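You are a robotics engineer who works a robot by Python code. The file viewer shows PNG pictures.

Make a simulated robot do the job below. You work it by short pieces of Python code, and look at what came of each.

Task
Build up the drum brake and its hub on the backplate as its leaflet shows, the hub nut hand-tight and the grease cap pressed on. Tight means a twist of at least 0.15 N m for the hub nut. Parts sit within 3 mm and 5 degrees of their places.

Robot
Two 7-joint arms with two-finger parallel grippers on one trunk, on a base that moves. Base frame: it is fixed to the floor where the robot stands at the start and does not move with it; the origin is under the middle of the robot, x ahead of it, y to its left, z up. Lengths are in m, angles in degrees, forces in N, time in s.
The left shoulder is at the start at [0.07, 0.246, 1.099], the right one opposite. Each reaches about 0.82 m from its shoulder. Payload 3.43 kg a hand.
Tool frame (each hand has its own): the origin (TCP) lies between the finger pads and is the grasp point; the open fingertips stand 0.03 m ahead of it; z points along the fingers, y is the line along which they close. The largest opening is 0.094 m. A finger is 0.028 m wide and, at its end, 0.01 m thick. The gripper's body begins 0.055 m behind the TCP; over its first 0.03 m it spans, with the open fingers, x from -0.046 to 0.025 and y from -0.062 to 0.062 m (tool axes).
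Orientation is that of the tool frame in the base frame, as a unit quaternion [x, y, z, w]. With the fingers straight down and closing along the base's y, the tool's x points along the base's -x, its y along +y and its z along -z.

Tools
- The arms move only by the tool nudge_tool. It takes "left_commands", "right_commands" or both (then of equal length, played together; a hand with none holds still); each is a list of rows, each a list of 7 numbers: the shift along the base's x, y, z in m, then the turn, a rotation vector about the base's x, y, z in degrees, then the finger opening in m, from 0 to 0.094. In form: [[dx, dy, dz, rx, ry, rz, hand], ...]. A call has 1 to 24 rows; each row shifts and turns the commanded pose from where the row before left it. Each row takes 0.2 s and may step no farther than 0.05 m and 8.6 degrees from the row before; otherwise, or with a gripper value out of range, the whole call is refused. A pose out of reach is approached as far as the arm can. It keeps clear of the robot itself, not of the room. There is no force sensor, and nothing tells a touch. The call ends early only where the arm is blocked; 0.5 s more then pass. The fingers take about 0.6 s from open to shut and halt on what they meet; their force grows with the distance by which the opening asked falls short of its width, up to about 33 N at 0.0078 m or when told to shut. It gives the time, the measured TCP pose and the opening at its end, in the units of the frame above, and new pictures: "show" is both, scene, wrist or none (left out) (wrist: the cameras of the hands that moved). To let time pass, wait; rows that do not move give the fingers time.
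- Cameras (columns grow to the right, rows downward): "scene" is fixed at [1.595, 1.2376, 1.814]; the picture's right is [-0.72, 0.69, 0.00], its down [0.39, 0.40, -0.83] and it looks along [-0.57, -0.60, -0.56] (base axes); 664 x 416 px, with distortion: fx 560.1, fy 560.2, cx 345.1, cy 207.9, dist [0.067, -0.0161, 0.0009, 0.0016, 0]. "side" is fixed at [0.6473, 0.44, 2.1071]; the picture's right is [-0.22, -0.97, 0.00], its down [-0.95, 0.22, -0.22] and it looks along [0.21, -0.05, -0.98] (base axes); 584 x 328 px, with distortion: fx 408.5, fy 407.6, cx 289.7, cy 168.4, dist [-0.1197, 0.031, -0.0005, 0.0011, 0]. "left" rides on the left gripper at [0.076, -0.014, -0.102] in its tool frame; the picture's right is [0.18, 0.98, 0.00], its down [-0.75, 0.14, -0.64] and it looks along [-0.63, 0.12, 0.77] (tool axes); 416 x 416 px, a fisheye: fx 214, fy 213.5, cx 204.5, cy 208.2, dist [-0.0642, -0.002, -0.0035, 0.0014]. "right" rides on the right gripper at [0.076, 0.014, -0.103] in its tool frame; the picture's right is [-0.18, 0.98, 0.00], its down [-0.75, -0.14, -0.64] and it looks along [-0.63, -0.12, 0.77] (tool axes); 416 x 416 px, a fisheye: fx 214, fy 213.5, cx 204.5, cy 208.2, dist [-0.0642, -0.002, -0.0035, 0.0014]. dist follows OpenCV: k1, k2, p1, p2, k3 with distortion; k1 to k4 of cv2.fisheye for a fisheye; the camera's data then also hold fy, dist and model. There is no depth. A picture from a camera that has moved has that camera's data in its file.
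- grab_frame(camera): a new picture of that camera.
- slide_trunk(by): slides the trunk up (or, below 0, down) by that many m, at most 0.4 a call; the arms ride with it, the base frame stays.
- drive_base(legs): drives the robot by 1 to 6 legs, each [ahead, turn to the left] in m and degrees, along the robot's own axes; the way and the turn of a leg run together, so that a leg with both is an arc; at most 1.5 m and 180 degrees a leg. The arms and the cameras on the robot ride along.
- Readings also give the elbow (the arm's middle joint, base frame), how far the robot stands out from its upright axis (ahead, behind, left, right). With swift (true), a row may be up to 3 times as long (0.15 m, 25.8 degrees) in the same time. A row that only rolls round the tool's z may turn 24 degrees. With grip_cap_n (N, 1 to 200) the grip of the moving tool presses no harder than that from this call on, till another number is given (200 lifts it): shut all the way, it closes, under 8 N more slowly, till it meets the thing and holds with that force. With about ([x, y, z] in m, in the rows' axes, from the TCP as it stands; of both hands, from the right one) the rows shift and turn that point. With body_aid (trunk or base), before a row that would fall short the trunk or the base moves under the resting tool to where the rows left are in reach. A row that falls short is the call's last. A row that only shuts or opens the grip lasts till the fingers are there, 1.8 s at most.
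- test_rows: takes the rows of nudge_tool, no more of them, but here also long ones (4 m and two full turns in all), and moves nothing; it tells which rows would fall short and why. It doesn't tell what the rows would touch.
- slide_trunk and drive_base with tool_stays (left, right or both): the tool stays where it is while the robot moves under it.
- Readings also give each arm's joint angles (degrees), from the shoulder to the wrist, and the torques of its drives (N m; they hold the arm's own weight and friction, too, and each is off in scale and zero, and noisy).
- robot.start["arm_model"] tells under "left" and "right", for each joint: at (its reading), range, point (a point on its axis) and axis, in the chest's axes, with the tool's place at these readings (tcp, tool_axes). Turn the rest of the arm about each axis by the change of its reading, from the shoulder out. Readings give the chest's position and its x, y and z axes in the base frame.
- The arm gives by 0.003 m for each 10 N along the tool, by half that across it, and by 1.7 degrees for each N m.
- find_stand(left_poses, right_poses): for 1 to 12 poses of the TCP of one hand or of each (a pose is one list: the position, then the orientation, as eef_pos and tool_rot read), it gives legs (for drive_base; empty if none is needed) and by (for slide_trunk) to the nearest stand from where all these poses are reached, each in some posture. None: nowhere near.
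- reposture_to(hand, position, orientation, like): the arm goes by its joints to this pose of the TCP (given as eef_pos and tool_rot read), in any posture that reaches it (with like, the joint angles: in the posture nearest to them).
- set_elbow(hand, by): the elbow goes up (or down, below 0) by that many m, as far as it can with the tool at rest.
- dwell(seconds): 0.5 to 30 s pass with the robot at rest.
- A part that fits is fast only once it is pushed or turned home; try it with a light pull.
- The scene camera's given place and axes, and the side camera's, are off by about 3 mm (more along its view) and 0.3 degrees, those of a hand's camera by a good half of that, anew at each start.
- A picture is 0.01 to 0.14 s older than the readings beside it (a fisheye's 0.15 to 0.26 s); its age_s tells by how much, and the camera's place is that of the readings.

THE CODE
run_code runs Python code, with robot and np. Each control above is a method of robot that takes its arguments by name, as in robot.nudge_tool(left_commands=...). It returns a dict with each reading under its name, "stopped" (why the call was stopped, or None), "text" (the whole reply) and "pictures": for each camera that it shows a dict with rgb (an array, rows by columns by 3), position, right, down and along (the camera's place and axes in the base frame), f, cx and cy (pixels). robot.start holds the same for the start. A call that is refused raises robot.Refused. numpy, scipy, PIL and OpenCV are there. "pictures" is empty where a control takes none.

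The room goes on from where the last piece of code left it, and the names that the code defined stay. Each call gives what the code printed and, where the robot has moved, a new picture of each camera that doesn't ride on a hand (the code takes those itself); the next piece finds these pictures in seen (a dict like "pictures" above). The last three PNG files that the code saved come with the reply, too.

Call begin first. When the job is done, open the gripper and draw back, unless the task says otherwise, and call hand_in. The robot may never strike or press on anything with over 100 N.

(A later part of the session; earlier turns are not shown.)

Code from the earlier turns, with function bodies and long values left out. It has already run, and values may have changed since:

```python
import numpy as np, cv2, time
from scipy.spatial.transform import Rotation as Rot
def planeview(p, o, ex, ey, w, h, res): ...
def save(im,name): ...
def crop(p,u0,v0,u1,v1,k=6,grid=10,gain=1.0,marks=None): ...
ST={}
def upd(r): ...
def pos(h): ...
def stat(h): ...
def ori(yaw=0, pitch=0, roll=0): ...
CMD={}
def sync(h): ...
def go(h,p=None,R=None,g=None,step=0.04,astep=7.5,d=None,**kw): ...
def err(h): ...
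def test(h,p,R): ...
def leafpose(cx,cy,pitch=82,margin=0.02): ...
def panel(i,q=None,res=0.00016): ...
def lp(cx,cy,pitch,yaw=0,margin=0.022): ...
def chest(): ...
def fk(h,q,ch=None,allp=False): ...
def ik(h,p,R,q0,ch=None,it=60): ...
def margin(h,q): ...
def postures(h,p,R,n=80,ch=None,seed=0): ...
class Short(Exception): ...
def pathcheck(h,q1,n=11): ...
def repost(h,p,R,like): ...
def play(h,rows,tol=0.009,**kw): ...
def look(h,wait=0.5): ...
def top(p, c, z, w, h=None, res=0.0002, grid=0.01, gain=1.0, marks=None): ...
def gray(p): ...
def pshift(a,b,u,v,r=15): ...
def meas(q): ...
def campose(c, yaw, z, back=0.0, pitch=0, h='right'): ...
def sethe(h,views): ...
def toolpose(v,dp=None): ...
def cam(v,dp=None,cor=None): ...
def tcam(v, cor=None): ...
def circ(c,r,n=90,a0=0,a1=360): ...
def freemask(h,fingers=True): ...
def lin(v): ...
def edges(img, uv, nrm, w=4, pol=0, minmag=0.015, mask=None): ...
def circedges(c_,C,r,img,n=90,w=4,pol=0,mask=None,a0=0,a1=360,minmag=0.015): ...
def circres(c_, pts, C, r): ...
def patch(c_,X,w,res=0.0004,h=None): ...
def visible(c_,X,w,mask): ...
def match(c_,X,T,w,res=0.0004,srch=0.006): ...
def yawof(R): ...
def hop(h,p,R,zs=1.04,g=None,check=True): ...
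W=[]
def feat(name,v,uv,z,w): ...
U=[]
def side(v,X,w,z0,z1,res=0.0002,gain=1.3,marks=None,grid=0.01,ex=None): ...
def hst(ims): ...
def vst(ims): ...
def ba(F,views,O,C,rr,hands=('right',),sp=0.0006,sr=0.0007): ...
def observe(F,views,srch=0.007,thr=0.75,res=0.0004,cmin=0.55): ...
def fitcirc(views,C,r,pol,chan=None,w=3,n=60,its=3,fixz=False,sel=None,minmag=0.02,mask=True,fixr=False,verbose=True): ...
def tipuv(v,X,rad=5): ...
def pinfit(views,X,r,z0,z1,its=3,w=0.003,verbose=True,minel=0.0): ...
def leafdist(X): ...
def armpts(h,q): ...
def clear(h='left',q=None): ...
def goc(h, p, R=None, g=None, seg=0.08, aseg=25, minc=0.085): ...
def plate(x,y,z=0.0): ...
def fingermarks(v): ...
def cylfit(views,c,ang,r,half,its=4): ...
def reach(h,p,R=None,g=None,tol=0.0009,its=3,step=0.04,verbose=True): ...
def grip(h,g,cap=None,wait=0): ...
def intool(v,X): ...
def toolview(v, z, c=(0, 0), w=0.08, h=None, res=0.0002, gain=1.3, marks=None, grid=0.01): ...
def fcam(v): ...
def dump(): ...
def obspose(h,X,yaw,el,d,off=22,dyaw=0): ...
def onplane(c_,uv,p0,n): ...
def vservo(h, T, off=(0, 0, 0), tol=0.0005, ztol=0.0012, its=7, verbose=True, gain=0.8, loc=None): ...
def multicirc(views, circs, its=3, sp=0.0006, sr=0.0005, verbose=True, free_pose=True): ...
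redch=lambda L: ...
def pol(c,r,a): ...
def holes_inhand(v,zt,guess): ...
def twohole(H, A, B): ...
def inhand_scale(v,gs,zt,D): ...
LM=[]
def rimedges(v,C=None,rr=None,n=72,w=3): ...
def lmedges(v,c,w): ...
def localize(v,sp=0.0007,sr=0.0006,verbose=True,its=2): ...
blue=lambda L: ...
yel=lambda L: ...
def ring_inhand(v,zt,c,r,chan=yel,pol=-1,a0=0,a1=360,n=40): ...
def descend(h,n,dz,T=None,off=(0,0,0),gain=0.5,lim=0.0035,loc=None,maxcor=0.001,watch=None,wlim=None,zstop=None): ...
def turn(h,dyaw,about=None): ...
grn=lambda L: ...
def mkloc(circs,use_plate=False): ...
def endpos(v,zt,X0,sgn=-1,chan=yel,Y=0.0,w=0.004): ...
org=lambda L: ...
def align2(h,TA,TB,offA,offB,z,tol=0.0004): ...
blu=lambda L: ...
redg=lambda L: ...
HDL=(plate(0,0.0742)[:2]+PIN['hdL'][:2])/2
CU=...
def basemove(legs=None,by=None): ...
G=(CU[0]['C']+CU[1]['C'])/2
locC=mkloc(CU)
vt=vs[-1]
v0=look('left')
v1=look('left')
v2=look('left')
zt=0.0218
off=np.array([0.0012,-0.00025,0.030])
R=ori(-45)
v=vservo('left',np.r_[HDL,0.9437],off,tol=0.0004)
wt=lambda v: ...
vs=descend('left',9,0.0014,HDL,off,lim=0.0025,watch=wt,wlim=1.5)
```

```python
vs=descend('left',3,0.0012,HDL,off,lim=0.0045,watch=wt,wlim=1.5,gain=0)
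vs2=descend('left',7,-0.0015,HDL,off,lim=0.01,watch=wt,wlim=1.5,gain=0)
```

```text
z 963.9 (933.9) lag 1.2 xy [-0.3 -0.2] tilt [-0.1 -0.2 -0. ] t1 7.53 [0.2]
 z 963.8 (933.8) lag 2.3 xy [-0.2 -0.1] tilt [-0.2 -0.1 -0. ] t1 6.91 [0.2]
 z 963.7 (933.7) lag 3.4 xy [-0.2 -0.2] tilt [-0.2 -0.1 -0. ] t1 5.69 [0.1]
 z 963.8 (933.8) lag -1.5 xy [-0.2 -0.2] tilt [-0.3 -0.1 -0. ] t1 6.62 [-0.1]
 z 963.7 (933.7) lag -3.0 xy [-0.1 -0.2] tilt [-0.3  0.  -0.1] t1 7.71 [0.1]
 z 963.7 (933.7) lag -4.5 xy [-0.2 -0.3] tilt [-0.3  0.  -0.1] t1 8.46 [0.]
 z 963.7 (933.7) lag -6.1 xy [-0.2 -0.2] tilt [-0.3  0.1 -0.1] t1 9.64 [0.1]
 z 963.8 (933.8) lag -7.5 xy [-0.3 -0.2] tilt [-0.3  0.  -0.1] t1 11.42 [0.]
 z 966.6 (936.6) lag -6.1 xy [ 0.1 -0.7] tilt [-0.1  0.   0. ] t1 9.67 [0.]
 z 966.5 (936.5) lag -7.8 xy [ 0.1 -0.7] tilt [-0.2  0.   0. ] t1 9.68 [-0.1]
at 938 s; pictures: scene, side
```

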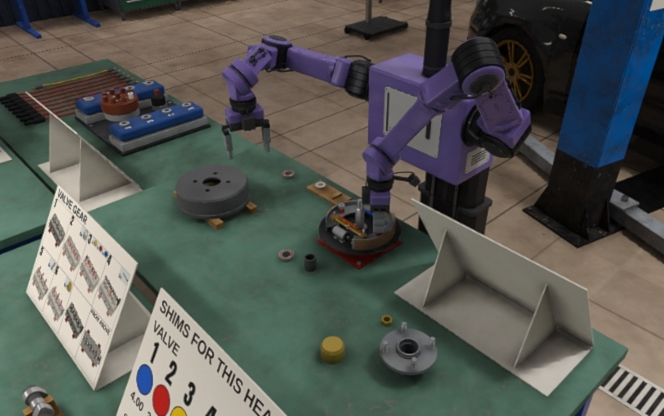

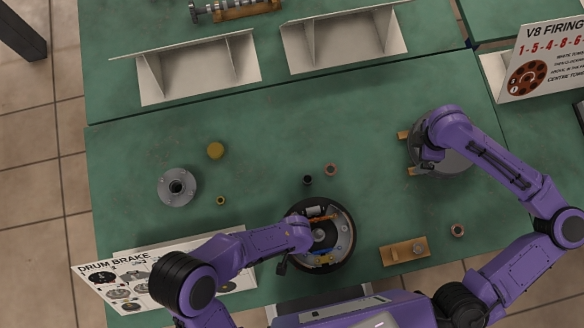

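```python
vs=descend('left',9,0.0015,HDL,off,lim=0.0075,watch=wt,wlim=1.5,gain=0.3)
```

```text
z 965.2 (935.2) lag 0.2 xy [-0.4 -0.2] tilt [-0.2  0.1 -0. ] t1 9.53 [0.1]
 z 964.2 (934.2) lag 0.7 xy [-0.6 -0.2] tilt [-0.1 -0.  -0.1] t1 9.48 [-0.1]
 z 963.4 (933.4) lag 1.4 xy [-0.6 -0.5] tilt [-0.1 -0.   0. ] t1 9.62 [0.]
 z 963.5 (933.5) lag 3.0 xy [-0.7 -0.5] tilt [-0.1 -0.1  0. ] t1 8.3 [0.]
 z 963.5 (933.5) lag 4.5 xy [-0.6 -0.5] tilt [-0.2 -0.   0. ] t1 7.88 [0.]
 z 963.5 (933.5) lag 6.0 xy [-0.5 -0.4] tilt [-0.3 -0.   0. ] t1 7.08 [0.]
 z 963.3 (933.3) lag 7.3 xy [-0.3 -0.4] tilt [-0.2 -0.1  0. ] t1 6.08 [0.]
 z 963.4 (933.4) lag 8.9 xy [-0.3 -0.3] tilt [-0.2 -0.1  0. ] t1 5.25 [0.]
 lag stop
at 946 s; pictures: scene, side
```

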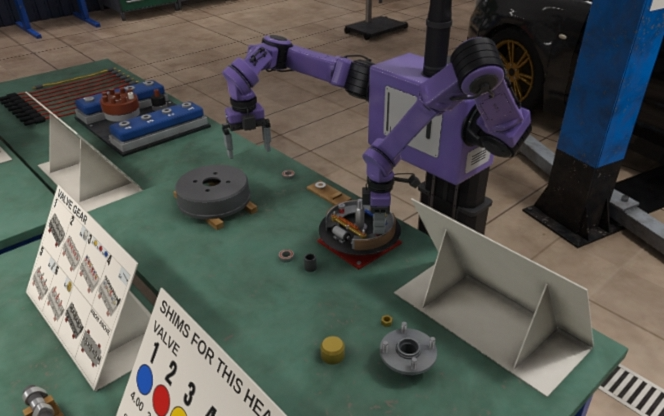

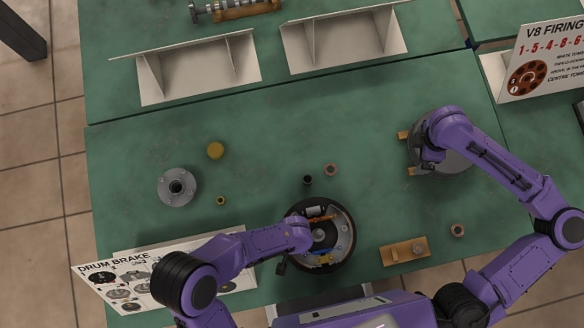

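```python
go('left',d=[0,0,0.006])
for i in range(5):
    go('left',d=[0,0,0.001]); v=look('left'); tp,_=localize(v,verbose=False); t1=np.mean([look('left')['tau'][0] for k in range(3)])
    print(round(tp[2]*1000,1),round(CMD['left']['p'][2]*1000,1),round(t1,2))
    if t1>10.3 or tp[2]>0.9643: break
```

```text
963.5 961.9 10.7
at 949 s; pictures: scene, side
```

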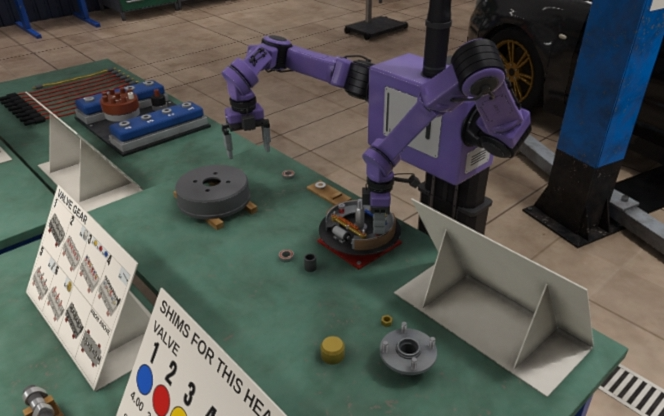

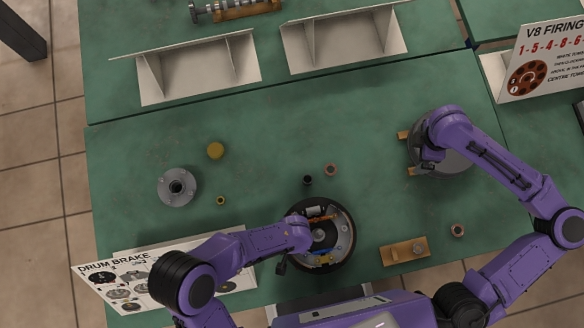

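```python
grip('left',0.026); go('left',d=[0,0,0.022]); grip('left',0.006)
v=vservo('left',np.r_[HDL,0.946],(0,0,0.03),tol=0.001)
vs=descend('left',10,0.002,HDL,(0,0,0.03),lim=0.0105,gain=0.0)
go('left',d=[0,0,0.03]); go('left',d=[0,0,0.06],g=0.094)
```

```text
servo 2 err mm [ 0.07  0.4  -0.04] tcp [0.699  0.4193 0.976 ] rot [ 0.11 -0.2   0.  ]
 z 973.8 (943.8) lag -0.1 xy [-1.1 -0.3] tilt [ 0.1 -0.3  0. ] t1 9.14 
 z 972.5 (942.5) lag 0.6 xy [-0.6 -0.4] tilt [ 0.  -0.2 -0.1] t1 9.26 
 z 972.7 (942.7) lag 2.8 xy [-1.3 -0.9] tilt [ 0.  -0.2 -0.1] t1 7.53 
 z 972.7 (942.7) lag 4.8 xy [-1.4 -1. ] tilt [ 0.1 -0.3 -0. ] t1 5.18 
 z 972.6 (942.6) lag 6.6 xy [-1.3 -1. ] tilt [ 0.1 -0.3 -0. ] t1 5.1 
 z 972.7 (942.7) lag 8.8 xy [-1.4 -1.1] tilt [ 0.1 -0.3 -0. ] t1 3.19 
 z 972.7 (942.7) lag 10.7 xy [-1.5 -1.2] tilt [ 0.  -0.4 -0. ] t1 1.49 
 lag stop
at 965 s; pictures: scene, side
```

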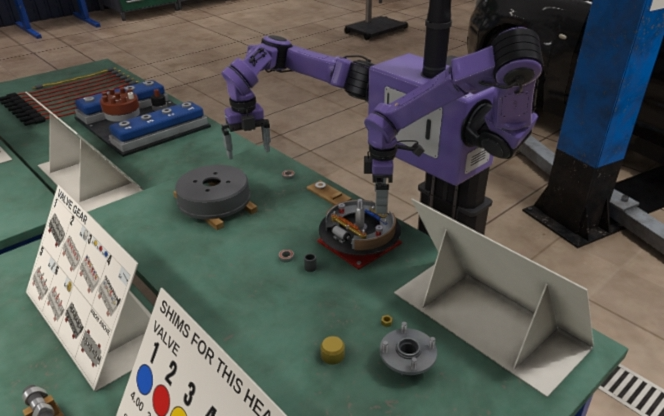

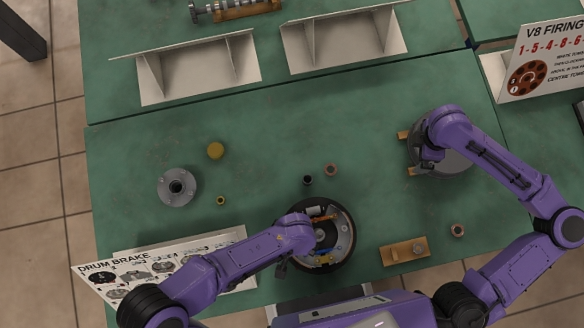

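```python
goc('left',[0.76,0.43,1.14]); goc('left',[0.86,0.56,1.22],ori(-60))
basemove([[-0.09,0]]); print(clear())
go('right',[0.68,-0.03,1.03],ori(60))
WG=[]
def views(h,lst,store,zs=None):
    for c,yaw,z,back,pit in lst:
        p,R=campose(c,yaw,z,back,pit,h); t=test(h,p,R)
        if 'every' not in t: print(c,yaw,t); continue
        (goc if h=='left' else go)(h,p,R); store.append(look(h))
B2=(0.6122,-0.0812); B1=(0.8882,0.2546); SPC=(0.873,0.333)
views('right',[(B2,0,0.92,0.01,0),(B2,40,0.92,0.07,0),(B2,90,0.92,0.03,0),(B2,150,0.93,0.09,10)],WG)
go('right',[0.66,0.0,1.05],ori(90)); go('right',[0.86,0.20,1.05],ori(60))
WH=[]
views('right',[(B1,20,0.93,0.01,0),(B1,60,0.93,0.07,0),(B1,100,0.935,0.02,0),(B1,150,0.94,0.07,0),(SPC,60,0.95,0.02,0),(SPC,10,0.95,0.05,0),(SPC,90,0.95,0.12,20)],WH)
save(vst([hst([top(cam(v),B2,0.8615,0.06,res=0.00017) for v in WG]),hst([top(cam(v),B1,0.8615,0.06,res=0.00017) for v in WH[:4]]),hst([top(cam(v),SPC,0.885,0.06,res=0.00017,gain=1.5) for v in WH[2:3]+WH[4:]])]),'a')
```

```text
None [0.2936, 0.3545, -0.4] [0.296, 0.3535, 1.1997] []
(0.174, 0.214)
at 1009 s; pictures: scene, side, a.png
```

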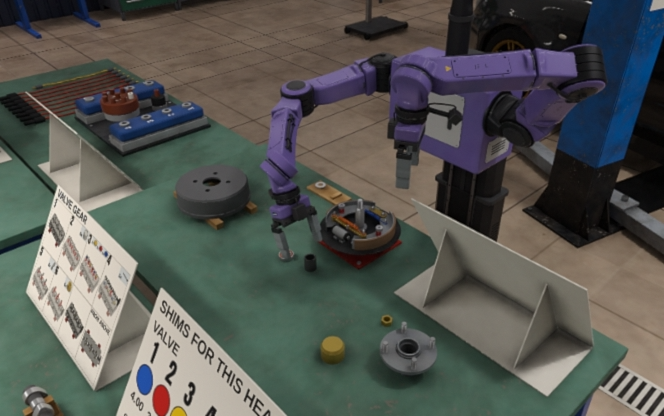

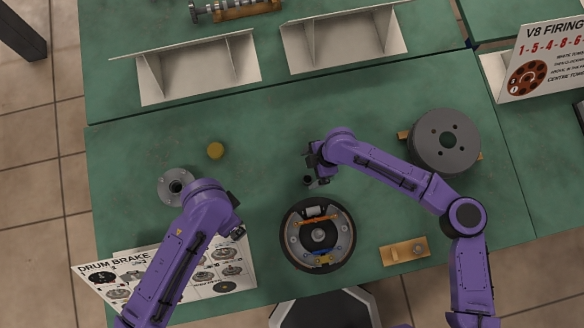

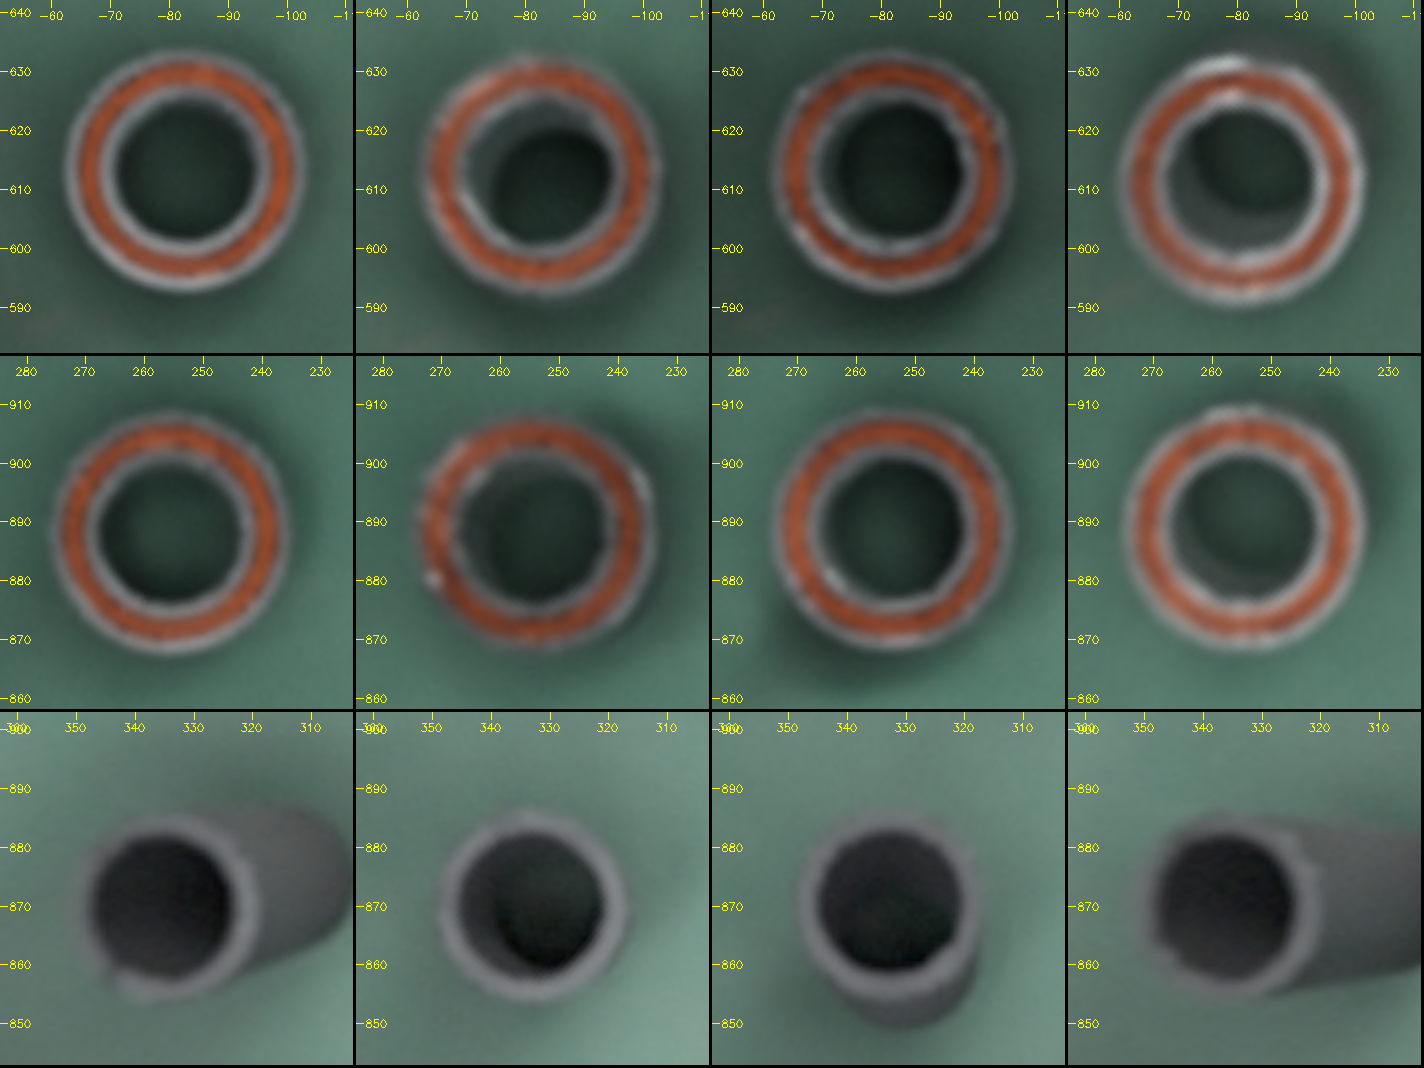

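```python
def bearing(c,z=0.8615):
    C=np.array([c[0],c[1],z])
    return [dict(name='seal_o',C=C.copy(),r=0.0183,pol=-1,chan=yel,w=2,n=40),dict(name='seal_i',C=C.copy(),r=0.0147,pol=1,chan=yel,w=2,n=40),dict(name='bore',C=C.copy(),r=0.0122,pol=1,w=2,n=40,chan=lambda L:L[...,2]),dict(name='od',C=C.copy(),r=0.0202,pol=-1,w=2,n=40,chan=lambda L:L[...,2])]
BB2=multicirc(WG+[W[1],W[7]],bearing((0.6125,-0.082)))
BB1=multicirc(WH[:5]+[W[5],W[6]],bearing((0.8885,0.254)))
SPB=multicirc(WH[2:]+[W[5],W[6]],[dict(name='bore',C=np.array([0.8705,0.333,0.888]),r=0.0122,pol=1,w=3,n=40,chan=redch)])
save(hst([side(WH[6],SPB[0]['C'],0.05,0.835,0.905,0.00015,gain=1.4),side(WG[3],BB2[0]['C'],0.05,0.825,0.895,0.00015,gain=1.4),side(WH[3],BB1[0]['C'],0.05,0.825,0.895,0.00015,gain=1.4)]),'a')
```

```text
seal_o [612.54 -81.92 861.91] r 18.0 [40, 40, 40, 40, 40, 29]
seal_i [612.51 -81.91 861.62] r 14.94 [40, 40, 40, 40, 40, 35]
bore [612.59 -81.91 861.83] r 11.93 [40, 40, 40, 40, 40, 40]
od [612.64 -81.91 861.82] r 20.72 [40, 37, 40, 40, 40, 29]
mad 0.1244410794866238
seal_o [888.73 254.39 861.24] r 18.17 [40, 40, 40, 40, 40, 40, 40]
seal_i [888.72 254.41 860.77] r 14.89 [40, 40, 40, 40, 40, 40, 40]
bore [888.67 254.39 860.89] r 11.96 [40, 40, 40, 40, 40, 40, 40]
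od [888.8  254.36 861.06] r 20.9 [40, 21, 40, 40, 33, 37, 40]
mad 0.10857384258051501
bore [870.09 333.22 888.31] r 12.07 [40, 40, 40, 40, 40, 40, 40]
mad 0.12862427427466375
at 1009 s; pictures: a.png
```

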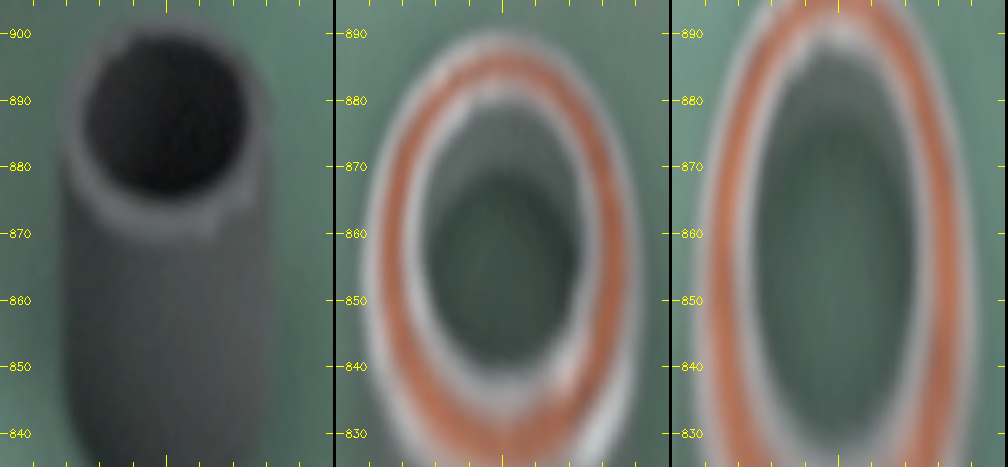

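```python
def bear_inhand(v,zt,c=(0,0)):
    return ring_inhand(v,zt,c,0.018,chan=yel,pol=-1,a0=0,a1=360,n=60),ring_inhand(v,zt,c,0.0149,chan=yel,pol=1,n=60)
G=np.mean([c['C'] for c in BB1],0); locB=mkloc(BB1[:2])
go('right',[G[0],G[1],0.95],ori(70),0.06); go('right',[G[0],G[1],0.90])
v0=vservo('right',np.r_[G[:2],0.8545],(0,0,0.03),tol=0.0008,ztol=0.0007,loc=locB)
print(grip('right',0.0,cap=200)); v1=look('right'); print(pos('right'))
go('right',d=[0,0,0.03]); v2=look('right'); print(v2['grip'])
zt=toolpose(v0)[0][2]-0.8615; print(zt)
for v in (v0,v1,v2): print(bear_inhand(v,zt))
save(hst([toolview(v,zt,(0.0,0),w=0.07,h=0.07,res=0.0002,marks=[(0,0)]) for v in (v0,v1,v2)]),'a')
```

```text
servo 2 err mm [ 0.08  0.41 -0.44] tcp [0.8889 0.2548 0.8841] rot [-0.02  0.26 -0.11]
0.0398
[0.8902 0.2557 0.8851]
0.0398
0.02255687378999871
(array([-0.54, -0.04, 18.02]), array([-0.76,  0.06, 15.03]))
(array([-0.55, -0.06, 18.01]), array([-0.79, -0.  , 15.05]))
(array([-0.55, -0.15, 18.03]), array([-0.79, -0.09, 15.04]))
at 1017 s; pictures: scene, side, a.png
```

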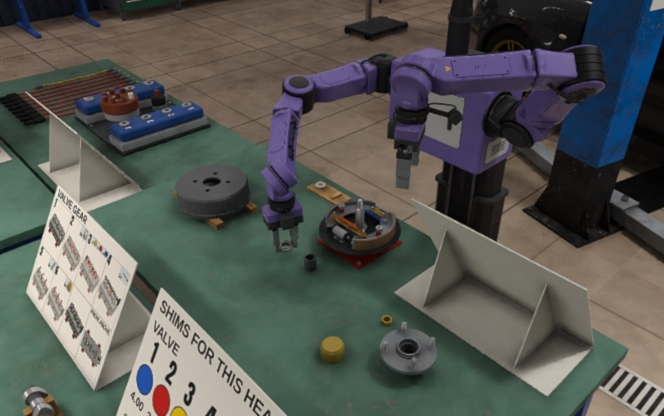

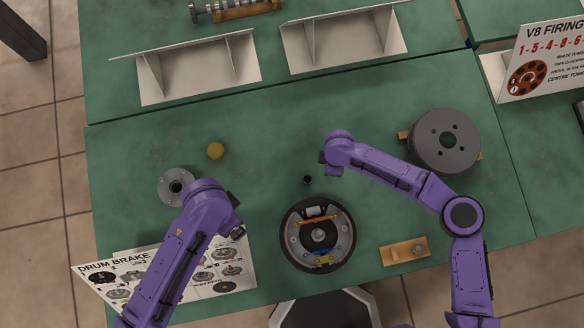

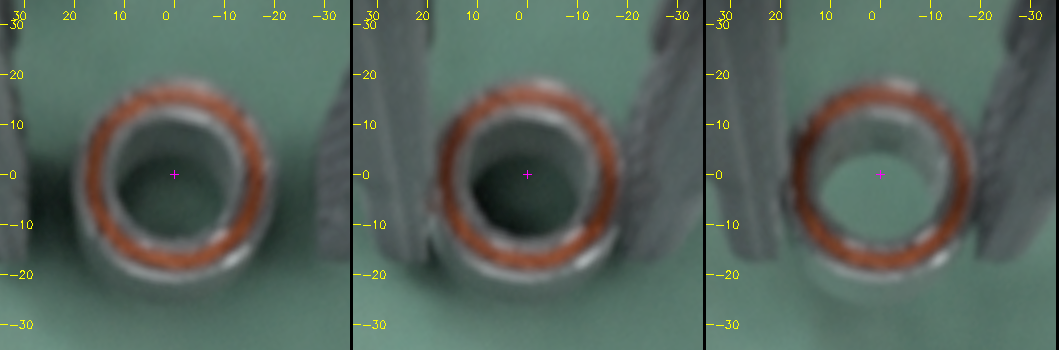

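```python
SPN=np.array([0.69785,0.34478]); off=np.array([0.00065,-0.0001,0.0345]); R=ori(-0.9)
go('right',[0.88,0.25,1.06]); go('right',[0.76,0.30,1.07],R); go('right',[SPN[0],SPN[1],1.06])
v=vservo('right',np.r_[SPN,0.999],off,tol=0.001); localize(v)
go('right',d=[0,0,-0.024],step=0.008)
v=vservo('right',np.r_[SPN,0.972],off,tol=0.0005)
wt=lambda v:bear_inhand(v,zt)[0]
vs=descend('right',8,0.002,SPN,off,lim=0.0025,watch=wt,wlim=[1,1,0.4])
save(crop(vs[-1],110,40,320,250,3,20,1.3),'a')
```

```text
servo 2 err mm [-0.07 -0.41  0.13] tcp [0.6984 0.3444 1.0336] rot [ 0.14 -0.02  0.1 ]
loc right [ 1.12 -0.33  1.53] sd [0.12 0.1  0.22] n [79, 51, 12, 52] res [np.float64(-0.01), np.float64(0.05), np.float64(0.04), np.float64(-0.01)]
servo 1 err mm [-0.22 -0.06  0.43] tcp [0.6983 0.3446 1.0069] rot [0.34 0.01 0.15]
 z 1005.6 (971.1) lag 0.7 xy [-0.7 -0.7] tilt [ 0.4 -0.   0.1] t1 11.87 [0.06 0.04 0.04]
 z 1003.5 (969.0) lag 0.6 xy [0.2 0.2] tilt [ 0.2 -0.   0.1] t1 11.96 [-0.05 -0.02 -0.02]
 z 1001.0 (966.5) lag 0.1 xy [-0.3  1.1] tilt [0.2 0.  0.1] t1 11.95 [-0.14 -0.03 -0.05]
 z 1000.0 (965.5) lag 1.2 xy [-0.5  0.4] tilt [ 0.3 -0.2  0.2] t1 10.77 [-0.17 -0.05 -0.08]
 z 996.5 (962.0) lag -0.3 xy [0.  0.3] tilt [ 0.2 -0.   0.1] t1 11.74 [-0.16  0.   -0.07]
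 z 995.6 (961.1) lag 0.7 xy [0.3 0.4] tilt [0.3 0.  0.1] t1 11.45 [-0.19  0.   -0.08]
 z 993.4 (958.9) lag 0.5 xy [-0.  -0.2] tilt [ 0.5 -0.2 -0. ] t1 11.27 [-0.14 -0.01 -0.06]
 z 992.6 (958.1) lag 1.8 xy [-0.  -0.1] tilt [ 0.3 -0.1  0.1] t1 10.53 [-0.17  0.02 -0.06]
at 1038 s; pictures: scene, side, a.png
```

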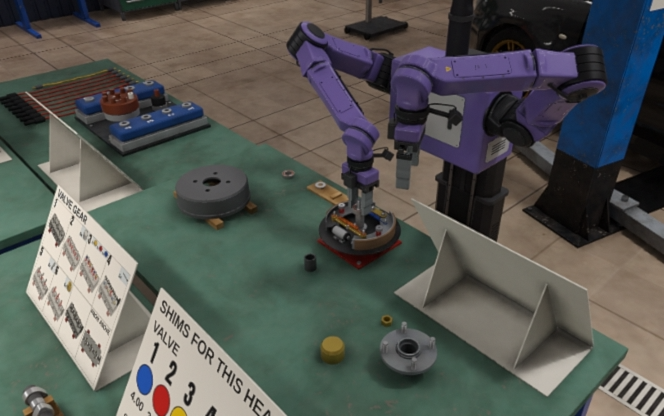

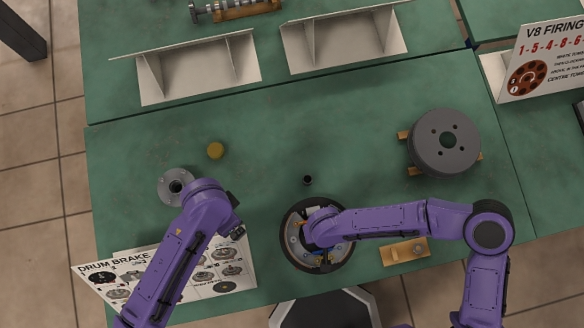

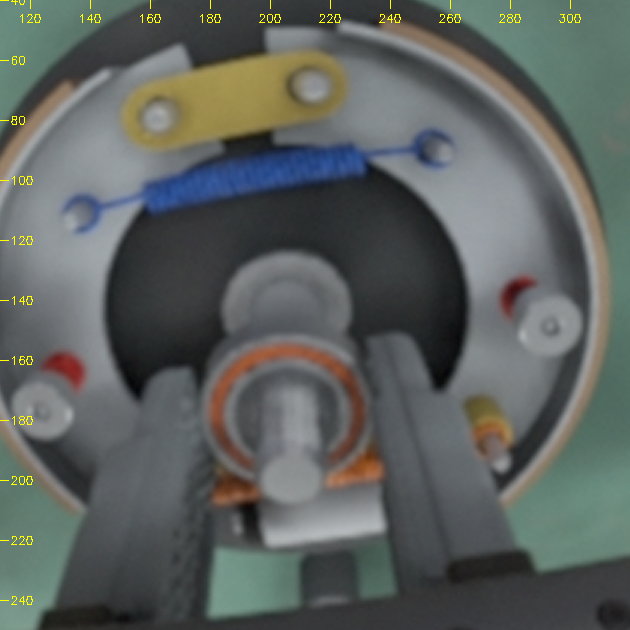

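```python
wt=lambda v:ring_inhand(v,zt,(0,0),0.018,chan=yel,pol=-1,a0=60,a1=300,n=50)
vs=descend('right',15,0.003,SPN,off,lim=0.004,watch=wt,wlim=[1.2,1,0.6],gain=0.2,zstop=0.914)
if toolpose(vs[-1])[0][2]-0.0345<0.916: vs=descend('right',7,0.0018,SPN,off,lim=0.004,watch=wt,wlim=[1.2,1,0.6],gain=0.2)
save(crop(vs[-1],110,40,320,250,3,20,1.3),'a')
```

```text
z 988.3 (953.8) lag -1.2 xy [-0.1 -0.3] tilt [ 0.2  0.  -0. ] t1 11.64 [-0.01 -0.03 -0.03]
 z 984.7 (950.2) lag -1.8 xy [-0.1 -0.2] tilt [0.2 0.  0. ] t1 11.17 [ 0.04 -0.02  0.02]
 z 981.8 (947.3) lag -1.7 xy [-0.  -0.2] tilt [0.2 0.1 0.1] t1 10.98 [-0.02 -0.07  0.  ]
 z 979.6 (945.1) lag -0.9 xy [ 0.1 -0.3] tilt [0.3 0.1 0.2] t1 11.32 [-0.05 -0.01  0.  ]
 z 975.5 (941.0) lag -2.0 xy [ 0.  -0.2] tilt [0.1 0.  0.1] t1 11.33 [-0.08 -0.03 -0.04]
 z 972.5 (938.0) lag -2.0 xy [ 0.1 -0.3] tilt [0.2 0.1 0. ] t1 11.45 [-0.11 -0.04 -0.06]
 z 970.2 (935.7) lag -1.2 xy [-0.  -0.3] tilt [ 0.2 -0.   0. ] t1 11.62 [-0.03  0.01  0.02]
 z 966.8 (932.3) lag -1.7 xy [-0.1 -0.3] tilt [ 0.3 -0.   0. ] t1 11.75 [-0.05 -0.03 -0.04]
 z 964.4 (929.9) lag -1.1 xy [ 0.1 -0.3] tilt [0.2 0.  0.1] t1 10.97 [-0.05 -0.03 -0.03]
 z 962.1 (927.6) lag -0.4 xy [ 0.1 -0.1] tilt [0.1 0.1 0. ] t1 10.95 [-0.09 -0.05 -0.06]
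 z 958.1 (923.6) lag -1.3 xy [-0.   0.4] tilt [0.1 0.3 0. ] t1 11.53 [-0.07 -0.03 -0.03]
 z 955.9 (921.4) lag -0.6 xy [0.1 0.1] tilt [ 0.2  0.1 -0. ] t1 11.68 [-0.02  0.01 -0.01]
 z 952.5 (918.0) lag -1.0 xy [ 0.3 -0.2] tilt [0.1 0.1 0.1] t1 11.75 [-0.06 -0.02 -0.02]
 z 949.4 (914.9) lag -1.1 xy [0.1 0.4] tilt [0.1 0.1 0. ] t1 11.92 [-0.04  0.01 -0.01]
 z 946.9 (912.4) lag -0.6 xy [-0.  0.] tilt [0.2 0.  0.2] t1 11.59 [-0.03 -0.07  0.02]
 z 944.9 (910.4) lag -0.0 xy [ 0.2 -0.2] tilt [0.2 0.  0.1] t1 11.25 [0.02 0.03 0.  ]
 z 943.1 (908.6) lag -0.1 xy [ 0.2 -0.2] tilt [0.2 0.  0.2] t1 10.63 [0.1  0.   0.06]
 z 943.1 (908.6) lag 1.7 xy [ 0.2 -0.2] tilt [0.3 0.1 0.1] t1 9.92 [0.09 0.06 0.05]
 z 943.3 (908.8) lag 3.7 xy [ 0.2 -0.2] tilt [0.2 0.1 0.1] t1 8.99 [0.04 0.02 0.02]
 z 943.1 (908.6) lag 5.3 xy [ 0.2 -0.2] tilt [0.2 0.1 0.1] t1 8.23 [0.06 0.02 0.04]
 lag stop
at 1062 s; pictures: scene, side, a.png
```

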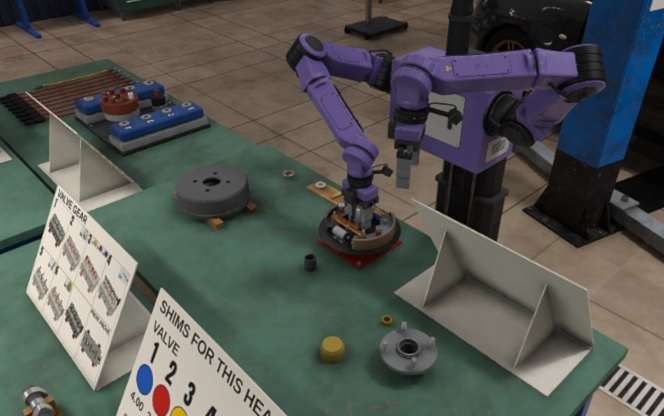

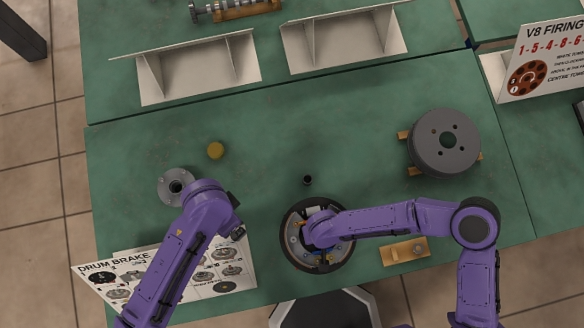

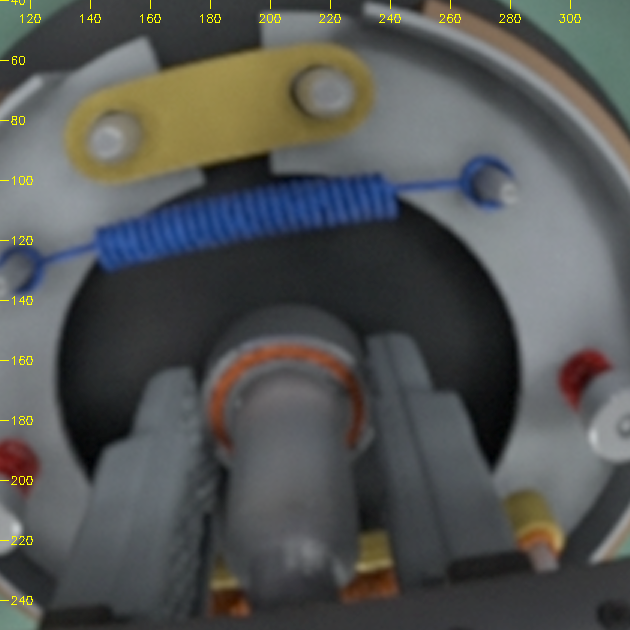

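```python
go('right',d=[0,0,0.005]); grip('right',0.048); go('right',d=[0,0,0.11],step=0.025)
VB=[]
for yaw,back in [(0,0.03),(80,0.06),(170,0.05)]:
    p,R=campose(SPN,yaw,1.05,back); go('right',p,R,0.094); VB.append(look('right')); localize(VB[-1],verbose=False)
multicirc(VB,bearing(SPN,0.9205)[:1],free_pose=False)
G=SPB[0]['C'].copy(); locS=mkloc(SPB)
go('right',[0.85,0.33,1.04],ori(70)); go('right',[G[0],G[1],0.97],g=0.05); go('right',[G[0],G[1],0.93])
v0=vservo('right',np.r_[G[:2],0.868],(0,0,0.03),tol=0.0008,ztol=0.0007,loc=locS)
print(grip('right',0.0,cap=200)); v1=look('right'); print(pos('right'))
go('right',d=[0,0,0.03]); v2=look('right'); print(v2['grip'])
zt=toolpose(v0)[0][2]-0.8885; print(zt)
for v in (v0,v1,v2): print(ring_inhand(v,zt,(0,0),0.012,chan=redch,pol=1))
save(hst([toolview(v,zt,(0.008,0),w=0.06,h=0.07,res=0.0002,gain=1.6,marks=[(0,0)]) for v in (v0,v1,v2)]),'a')
```

```text
seal_o [697.56 344.7  921.25] r 18.41 [27, 29, 28]
mad 0.07114885678292907
servo 2 err mm [-0.65  0.    0.1 ] tcp [0.8697 0.3333 0.8981] rot [-0.22  0.54 -0.04]
0.0313
[0.8698 0.3333 0.8973]
0.0313
0.009601294583858055
[-0.05 -0.38 12.1 ]
[ 0.27  0.74 12.43]
[ 0.32 -0.12 12.3 ]
at 1085 s; pictures: scene, side, a.png
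```

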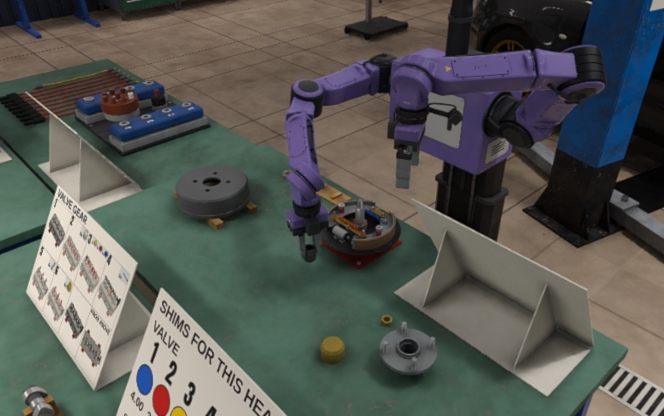

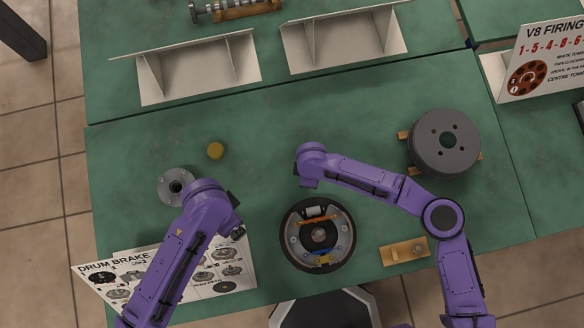

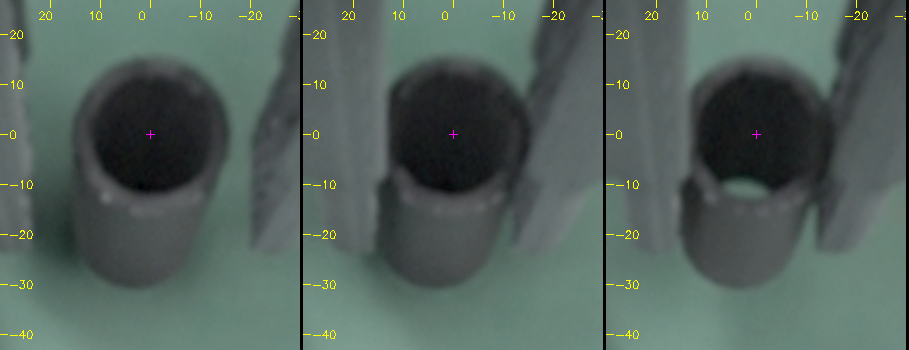

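```python
lib18=r'''
def level(h,Rwant,v,about=None,thr=0.12):
    # correct the commanded orientation so that the measured one equals Rwant
    tp,tR=toolpose(v); e=(Rwant*Rot.from_matrix(tR).inv()); 
    if np.degrees(e.magnitude())>thr:
        c=CMD[h]; p=c['p']
        if about is not None: o=c['R'].apply(about); p=p+o-e.apply(o)
        go(h,p,e*c['R'])
    return np.round(e.as_rotvec(degrees=True),2)
def yawto(Rg,yaw):
    return Rot.from_euler('z',yaw-yawof(Rg),degrees=True)*Rg
def yawof(R):
    f=-R.apply([1,0,0]); return np.degrees(np.arctan2(f[1],f[0]))
'''
open('lib18.py','w').write(lib18); exec(lib18)
Rg=Rot.from_matrix(toolpose(v1)[1]); dn=Rg.inv().apply([0,0,-1]); print(dn)
off=np.array([-0.0002,0,zt])+dn*0.0386; print(off); R=yawto(Rg,-0.9)
go('right',[0.86,0.33,1.075]); go('right',[0.76,0.34,1.08],R); go('right',[SPN[0],SPN[1],1.07])
v=vservo('right',np.r_[SPN,0.999],off,tol=0.001); print(level('right',R,v,off))
go('right',d=[0,0,-0.024],step=0.008)
v=vservo('right',np.r_[SPN,0.972],off,tol=0.0005); print((Rot.from_matrix(toolpose(v)[1])*R.inv()).as_rotvec(degrees=True))
wt=lambda v:ring_inhand(v,zt,(0,0),0.012,chan=redch,pol=1)[:2]
vs=descend('right',6,0.002,SPN,off,lim=0.003)
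save(crop(vs[-1],110,40,320,250,3,20,1.3),'a')
```

```text
[-0.004  -0.0054  1.    ]
[-0.0004 -0.0002  0.0482]
servo 3 err mm [0.62 0.62 0.83] tcp [0.6985 0.3454 1.048 ] rot [-0.04  0.27 -0.04]
[ 0.04 -0.27  0.04]
servo 1 err mm [-0.4  -0.1  -0.97] tcp [0.6971 0.3443 1.0192] rot [ 0.32  0.06 -0.05]
[ 0.3542 -0.2078 -0.0153]
 z 1016.7 (968.5) lag -0.6 xy [-0.1 -0.1] tilt [ 0.3  0.1 -0.1] t1 11.68 
 z 1014.4 (966.2) lag -0.9 xy [-1.4  0.1] tilt [ 0.2  0.2 -0.1] t1 11.43 
 z 1013.2 (965.0) lag -0.2 xy [-0.4 -0.3] tilt [ 0.3  0.1 -0.1] t1 11.1 
 z 1011.5 (963.3) lag 0.2 xy [0.1 0.3] tilt [ 0.3  0.1 -0.1] t1 12.04 
 z 1009.2 (961.0) lag -0.1 xy [0.3 0.4] tilt [0.3 0.2 0. ] t1 11.89 
 z 1007.6 (959.4) lag 0.3 xy [-0.3  0.9] tilt [ 0.2  0.1 -0.1] t1 11.69
at 1105 s; pictures: scene, side, a.png
```

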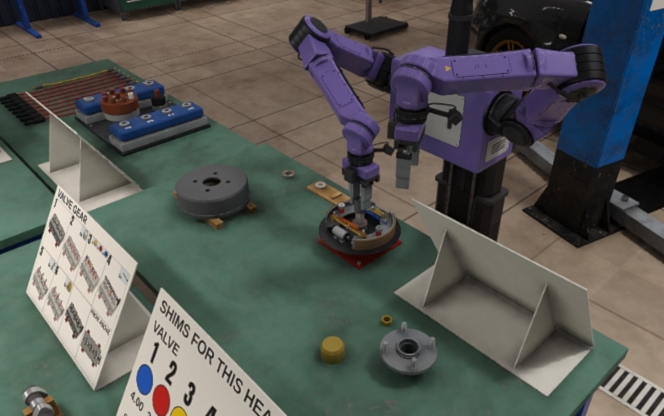

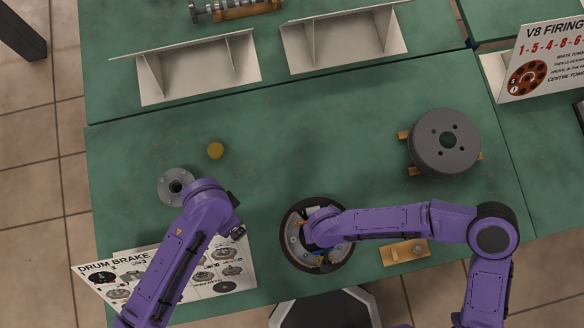

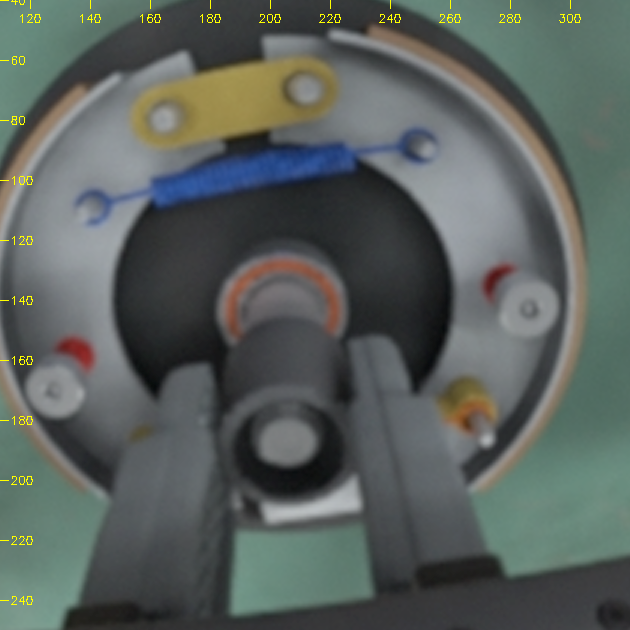

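```python
LM[:]=[LM[0],LM[2]]
vs=descend('right',13,0.003,SPN,off,lim=0.004,gain=0.2,zstop=0.927)
if toolpose(vs[-1])[0][2]-0.0482<0.93: vs=descend('right',7,0.0018,SPN,off,lim=0.003,gain=0.2)
```

```text
z 1005.3 (957.1) lag 0.7 xy [-0.1  0.8] tilt [ 0.3  0.1 -0.1] t1 11.75 
 z 1001.8 (953.6) lag 0.2 xy [0.2 0.4] tilt [ 0.2  0.2 -0.1] t1 11.5 
 z 998.3 (950.1) lag -0.3 xy [-0.1 -0.1] tilt [0.4 0.1 0. ] t1 11.6 
 z 994.9 (946.7) lag -0.8 xy [0.1 0.2] tilt [ 0.4  0.2 -0.1] t1 11.66 
 z 992.0 (943.8) lag -0.6 xy [0.3 0.3] tilt [ 0.4  0.3 -0.2] t1 11.76 
 z 988.9 (940.7) lag -0.7 xy [0.2 0.3] tilt [ 0.4  0.3 -0.2] t1 12.04 
 z 986.2 (938.0) lag -0.4 xy [0.2 0.4] tilt [ 0.4  0.3 -0.1] t1 11.85 
 z 983.7 (935.5) lag 0.0 xy [0.2 0.3] tilt [ 0.4  0.3 -0.1] t1 12.03 
 z 981.1 (932.9) lag 0.4 xy [0.3 0.2] tilt [ 0.5  0.2 -0.1] t1 11.74 
 z 978.4 (930.2) lag 0.7 xy [0.2 0.2] tilt [ 0.4  0.2 -0.1] t1 12.51 
 z 975.1 (926.8) lag 0.4 xy [0.3 0.3] tilt [ 0.4  0.3 -0.1] t1 12.47 
 z 973.0 (924.8) lag -0.2 xy [0. 0.] tilt [ 0.4  0.1 -0.2] t1 11.88 
 z 971.3 (923.1) lag -0.2 xy [0.2 0.1] tilt [ 0.3  0.1 -0. ] t1 12.24 
 z 969.2 (921.0) lag -0.4 xy [ 0. -0.] tilt [ 0.3  0.1 -0. ] t1 11.91 
 z 969.1 (920.9) lag 1.2 xy [ 0.  -0.1] tilt [ 0.2  0.1 -0. ] t1 10.72 
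 z 969.2 (921.0) lag 3.2 xy [ 0.1 -0. ] tilt [ 0.1  0.1 -0.1] t1 10.2 
 lag stop
at 1124 s; pictures: scene, side
```

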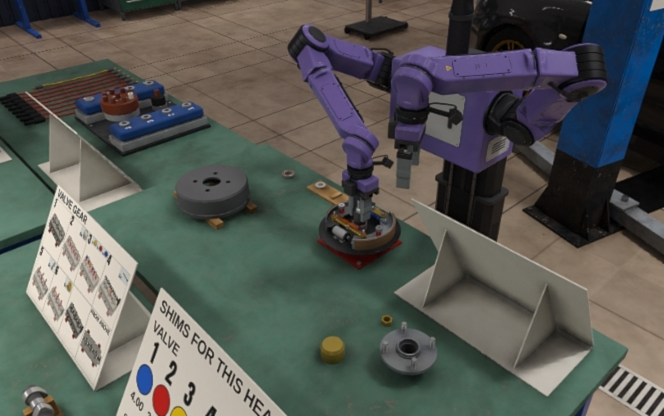

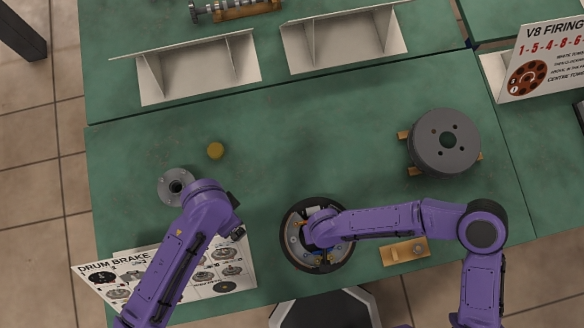

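```python
go('right',d=[0,0,0.003]); grip('right',0.04); go('right',d=[0,0,0.085],step=0.025)
p,R=campose(SPN,0,1.06,0.01); go('right',p,R,0.094); va=look('right'); localize(va)
go('right',[0.70,0.30,1.07],ori(90,20)); go('right',[0.70,0.29,1.05],ori(100,65)); vb=look('right'); localize(vb)
def pinview(v,X,fov=40,n=900,asp=0.6,gain=1.3):
    c_=cam(v); d=np.asarray(X)-c_['position']; D=np.linalg.norm(d); d/=D; ex=np.cross(d,[0,0,1]); ex/=np.linalg.norm(ex); ey=np.cross(d,ex)
    w=2*D*np.tan(np.radians(fov/2)); im=planeview(c_,X,ex,ey,w,w*asp,w/n); return (255*(im/255.)**(1/gain)).astype(np.uint8)
save(hst([top(cam(va),SPN,0.925,0.24,res=0.0004,gain=1.2,grid=0.02),pinview(vb,np.r_[SPN,0.925],75,1000)]),'a')
```

```text
loc right [0.08 0.74 0.94] sd [0.15 0.13 0.21] n [52, 58, 57] res [np.float64(-0.04), np.float64(0.1), np.float64(0.05)]
loc right [ 0.46 -0.42 -0.08] sd [0.18 0.22 0.16] n [28, 31, 41] res [np.float64(-0.05), np.float64(0.54), np.float64(0.08)]
at 1134 s; pictures: scene, side, a.png
```

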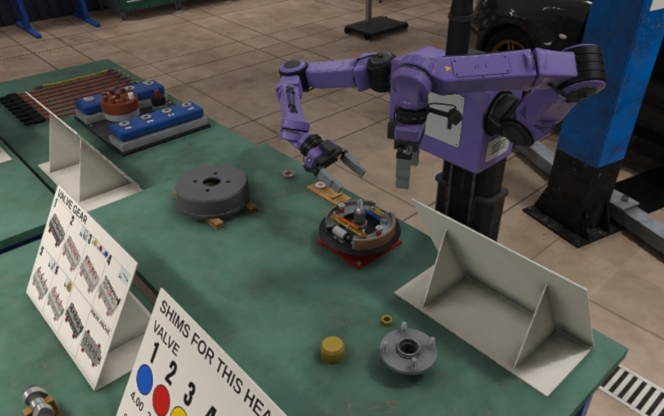

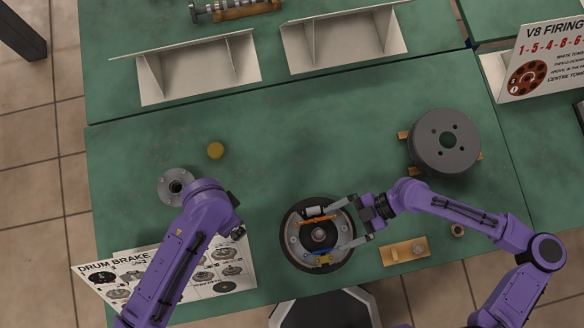

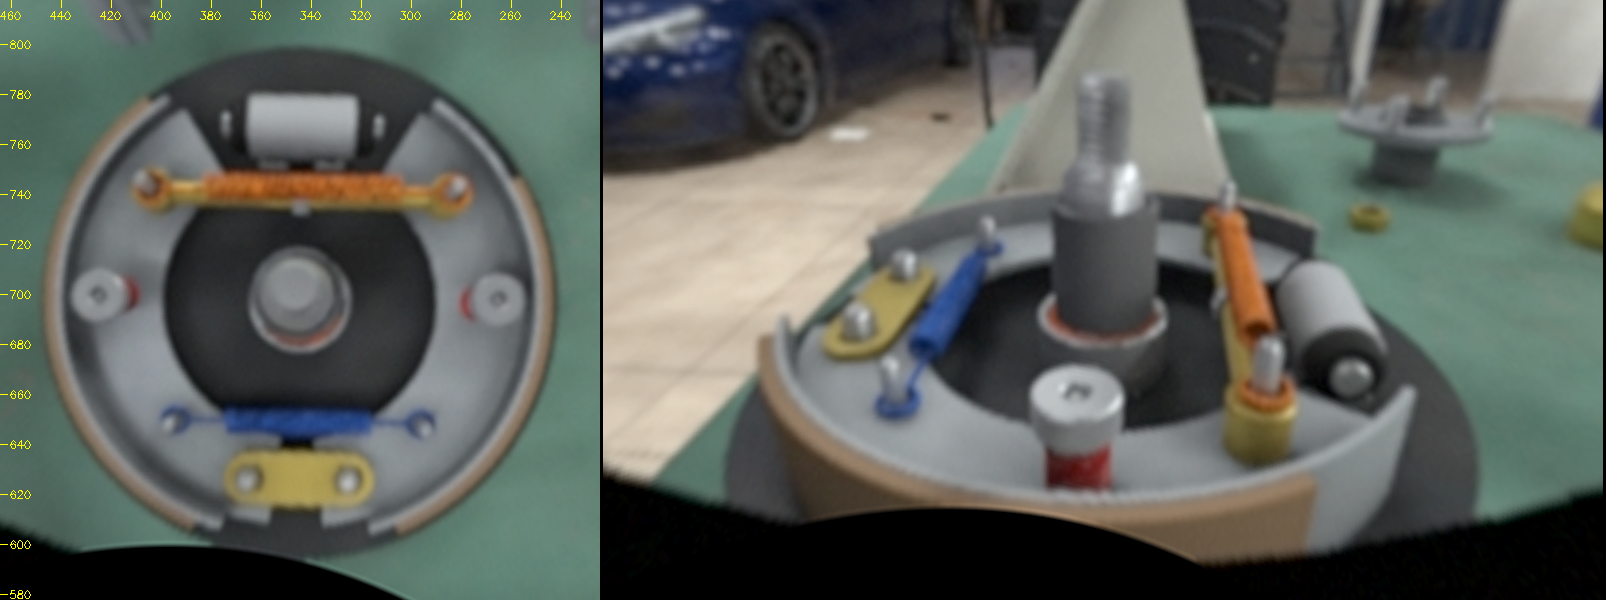

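```python
go('right',[0.70,0.22,1.08],ori(90,20)); go('right',[0.68,0.02,1.10],ori(70))
basemove([[0.09,0]]); stat('left'); print(clear())
goc('left',[0.95,0.66,1.10],ori(-30))
HC=(0.935,0.727); WHB=[]
views('left',[(HC,-30,0.99,0.0,0),(HC,-90,0.99,0.05,0),(HC,-150,0.99,0.04,0),(HC,-200,0.99,0.07,0),(HC,-200,0.99,0.12,15)],WHB); print(clear())
save(vst([hst([top(cam(v),HC,0.905,0.15,res=0.0004,gain=1.2,grid=0.02) for v in WHB[:4]]),hst([side(v,HC,0.16,0.84,0.96,0.0004,grid=0.01) for v in (WHB[-1],U[3],U[2],vb)])]),'a')
```

```text
None [0.3851, 0.3536, -0.7] [0.3845, 0.3522, 1.1968] []
left [0.8595 0.5577 1.2209] rv [ -0.1  -0.1 -60.2] grip 0.0934 J [152.8, 37.4, 44.7, 97.4, -11.2, -106.1, 13.2] stopped None
(0.206, 0.227)
(0.129, 0.301)
at 1161 s; pictures: scene, side, a.png
```

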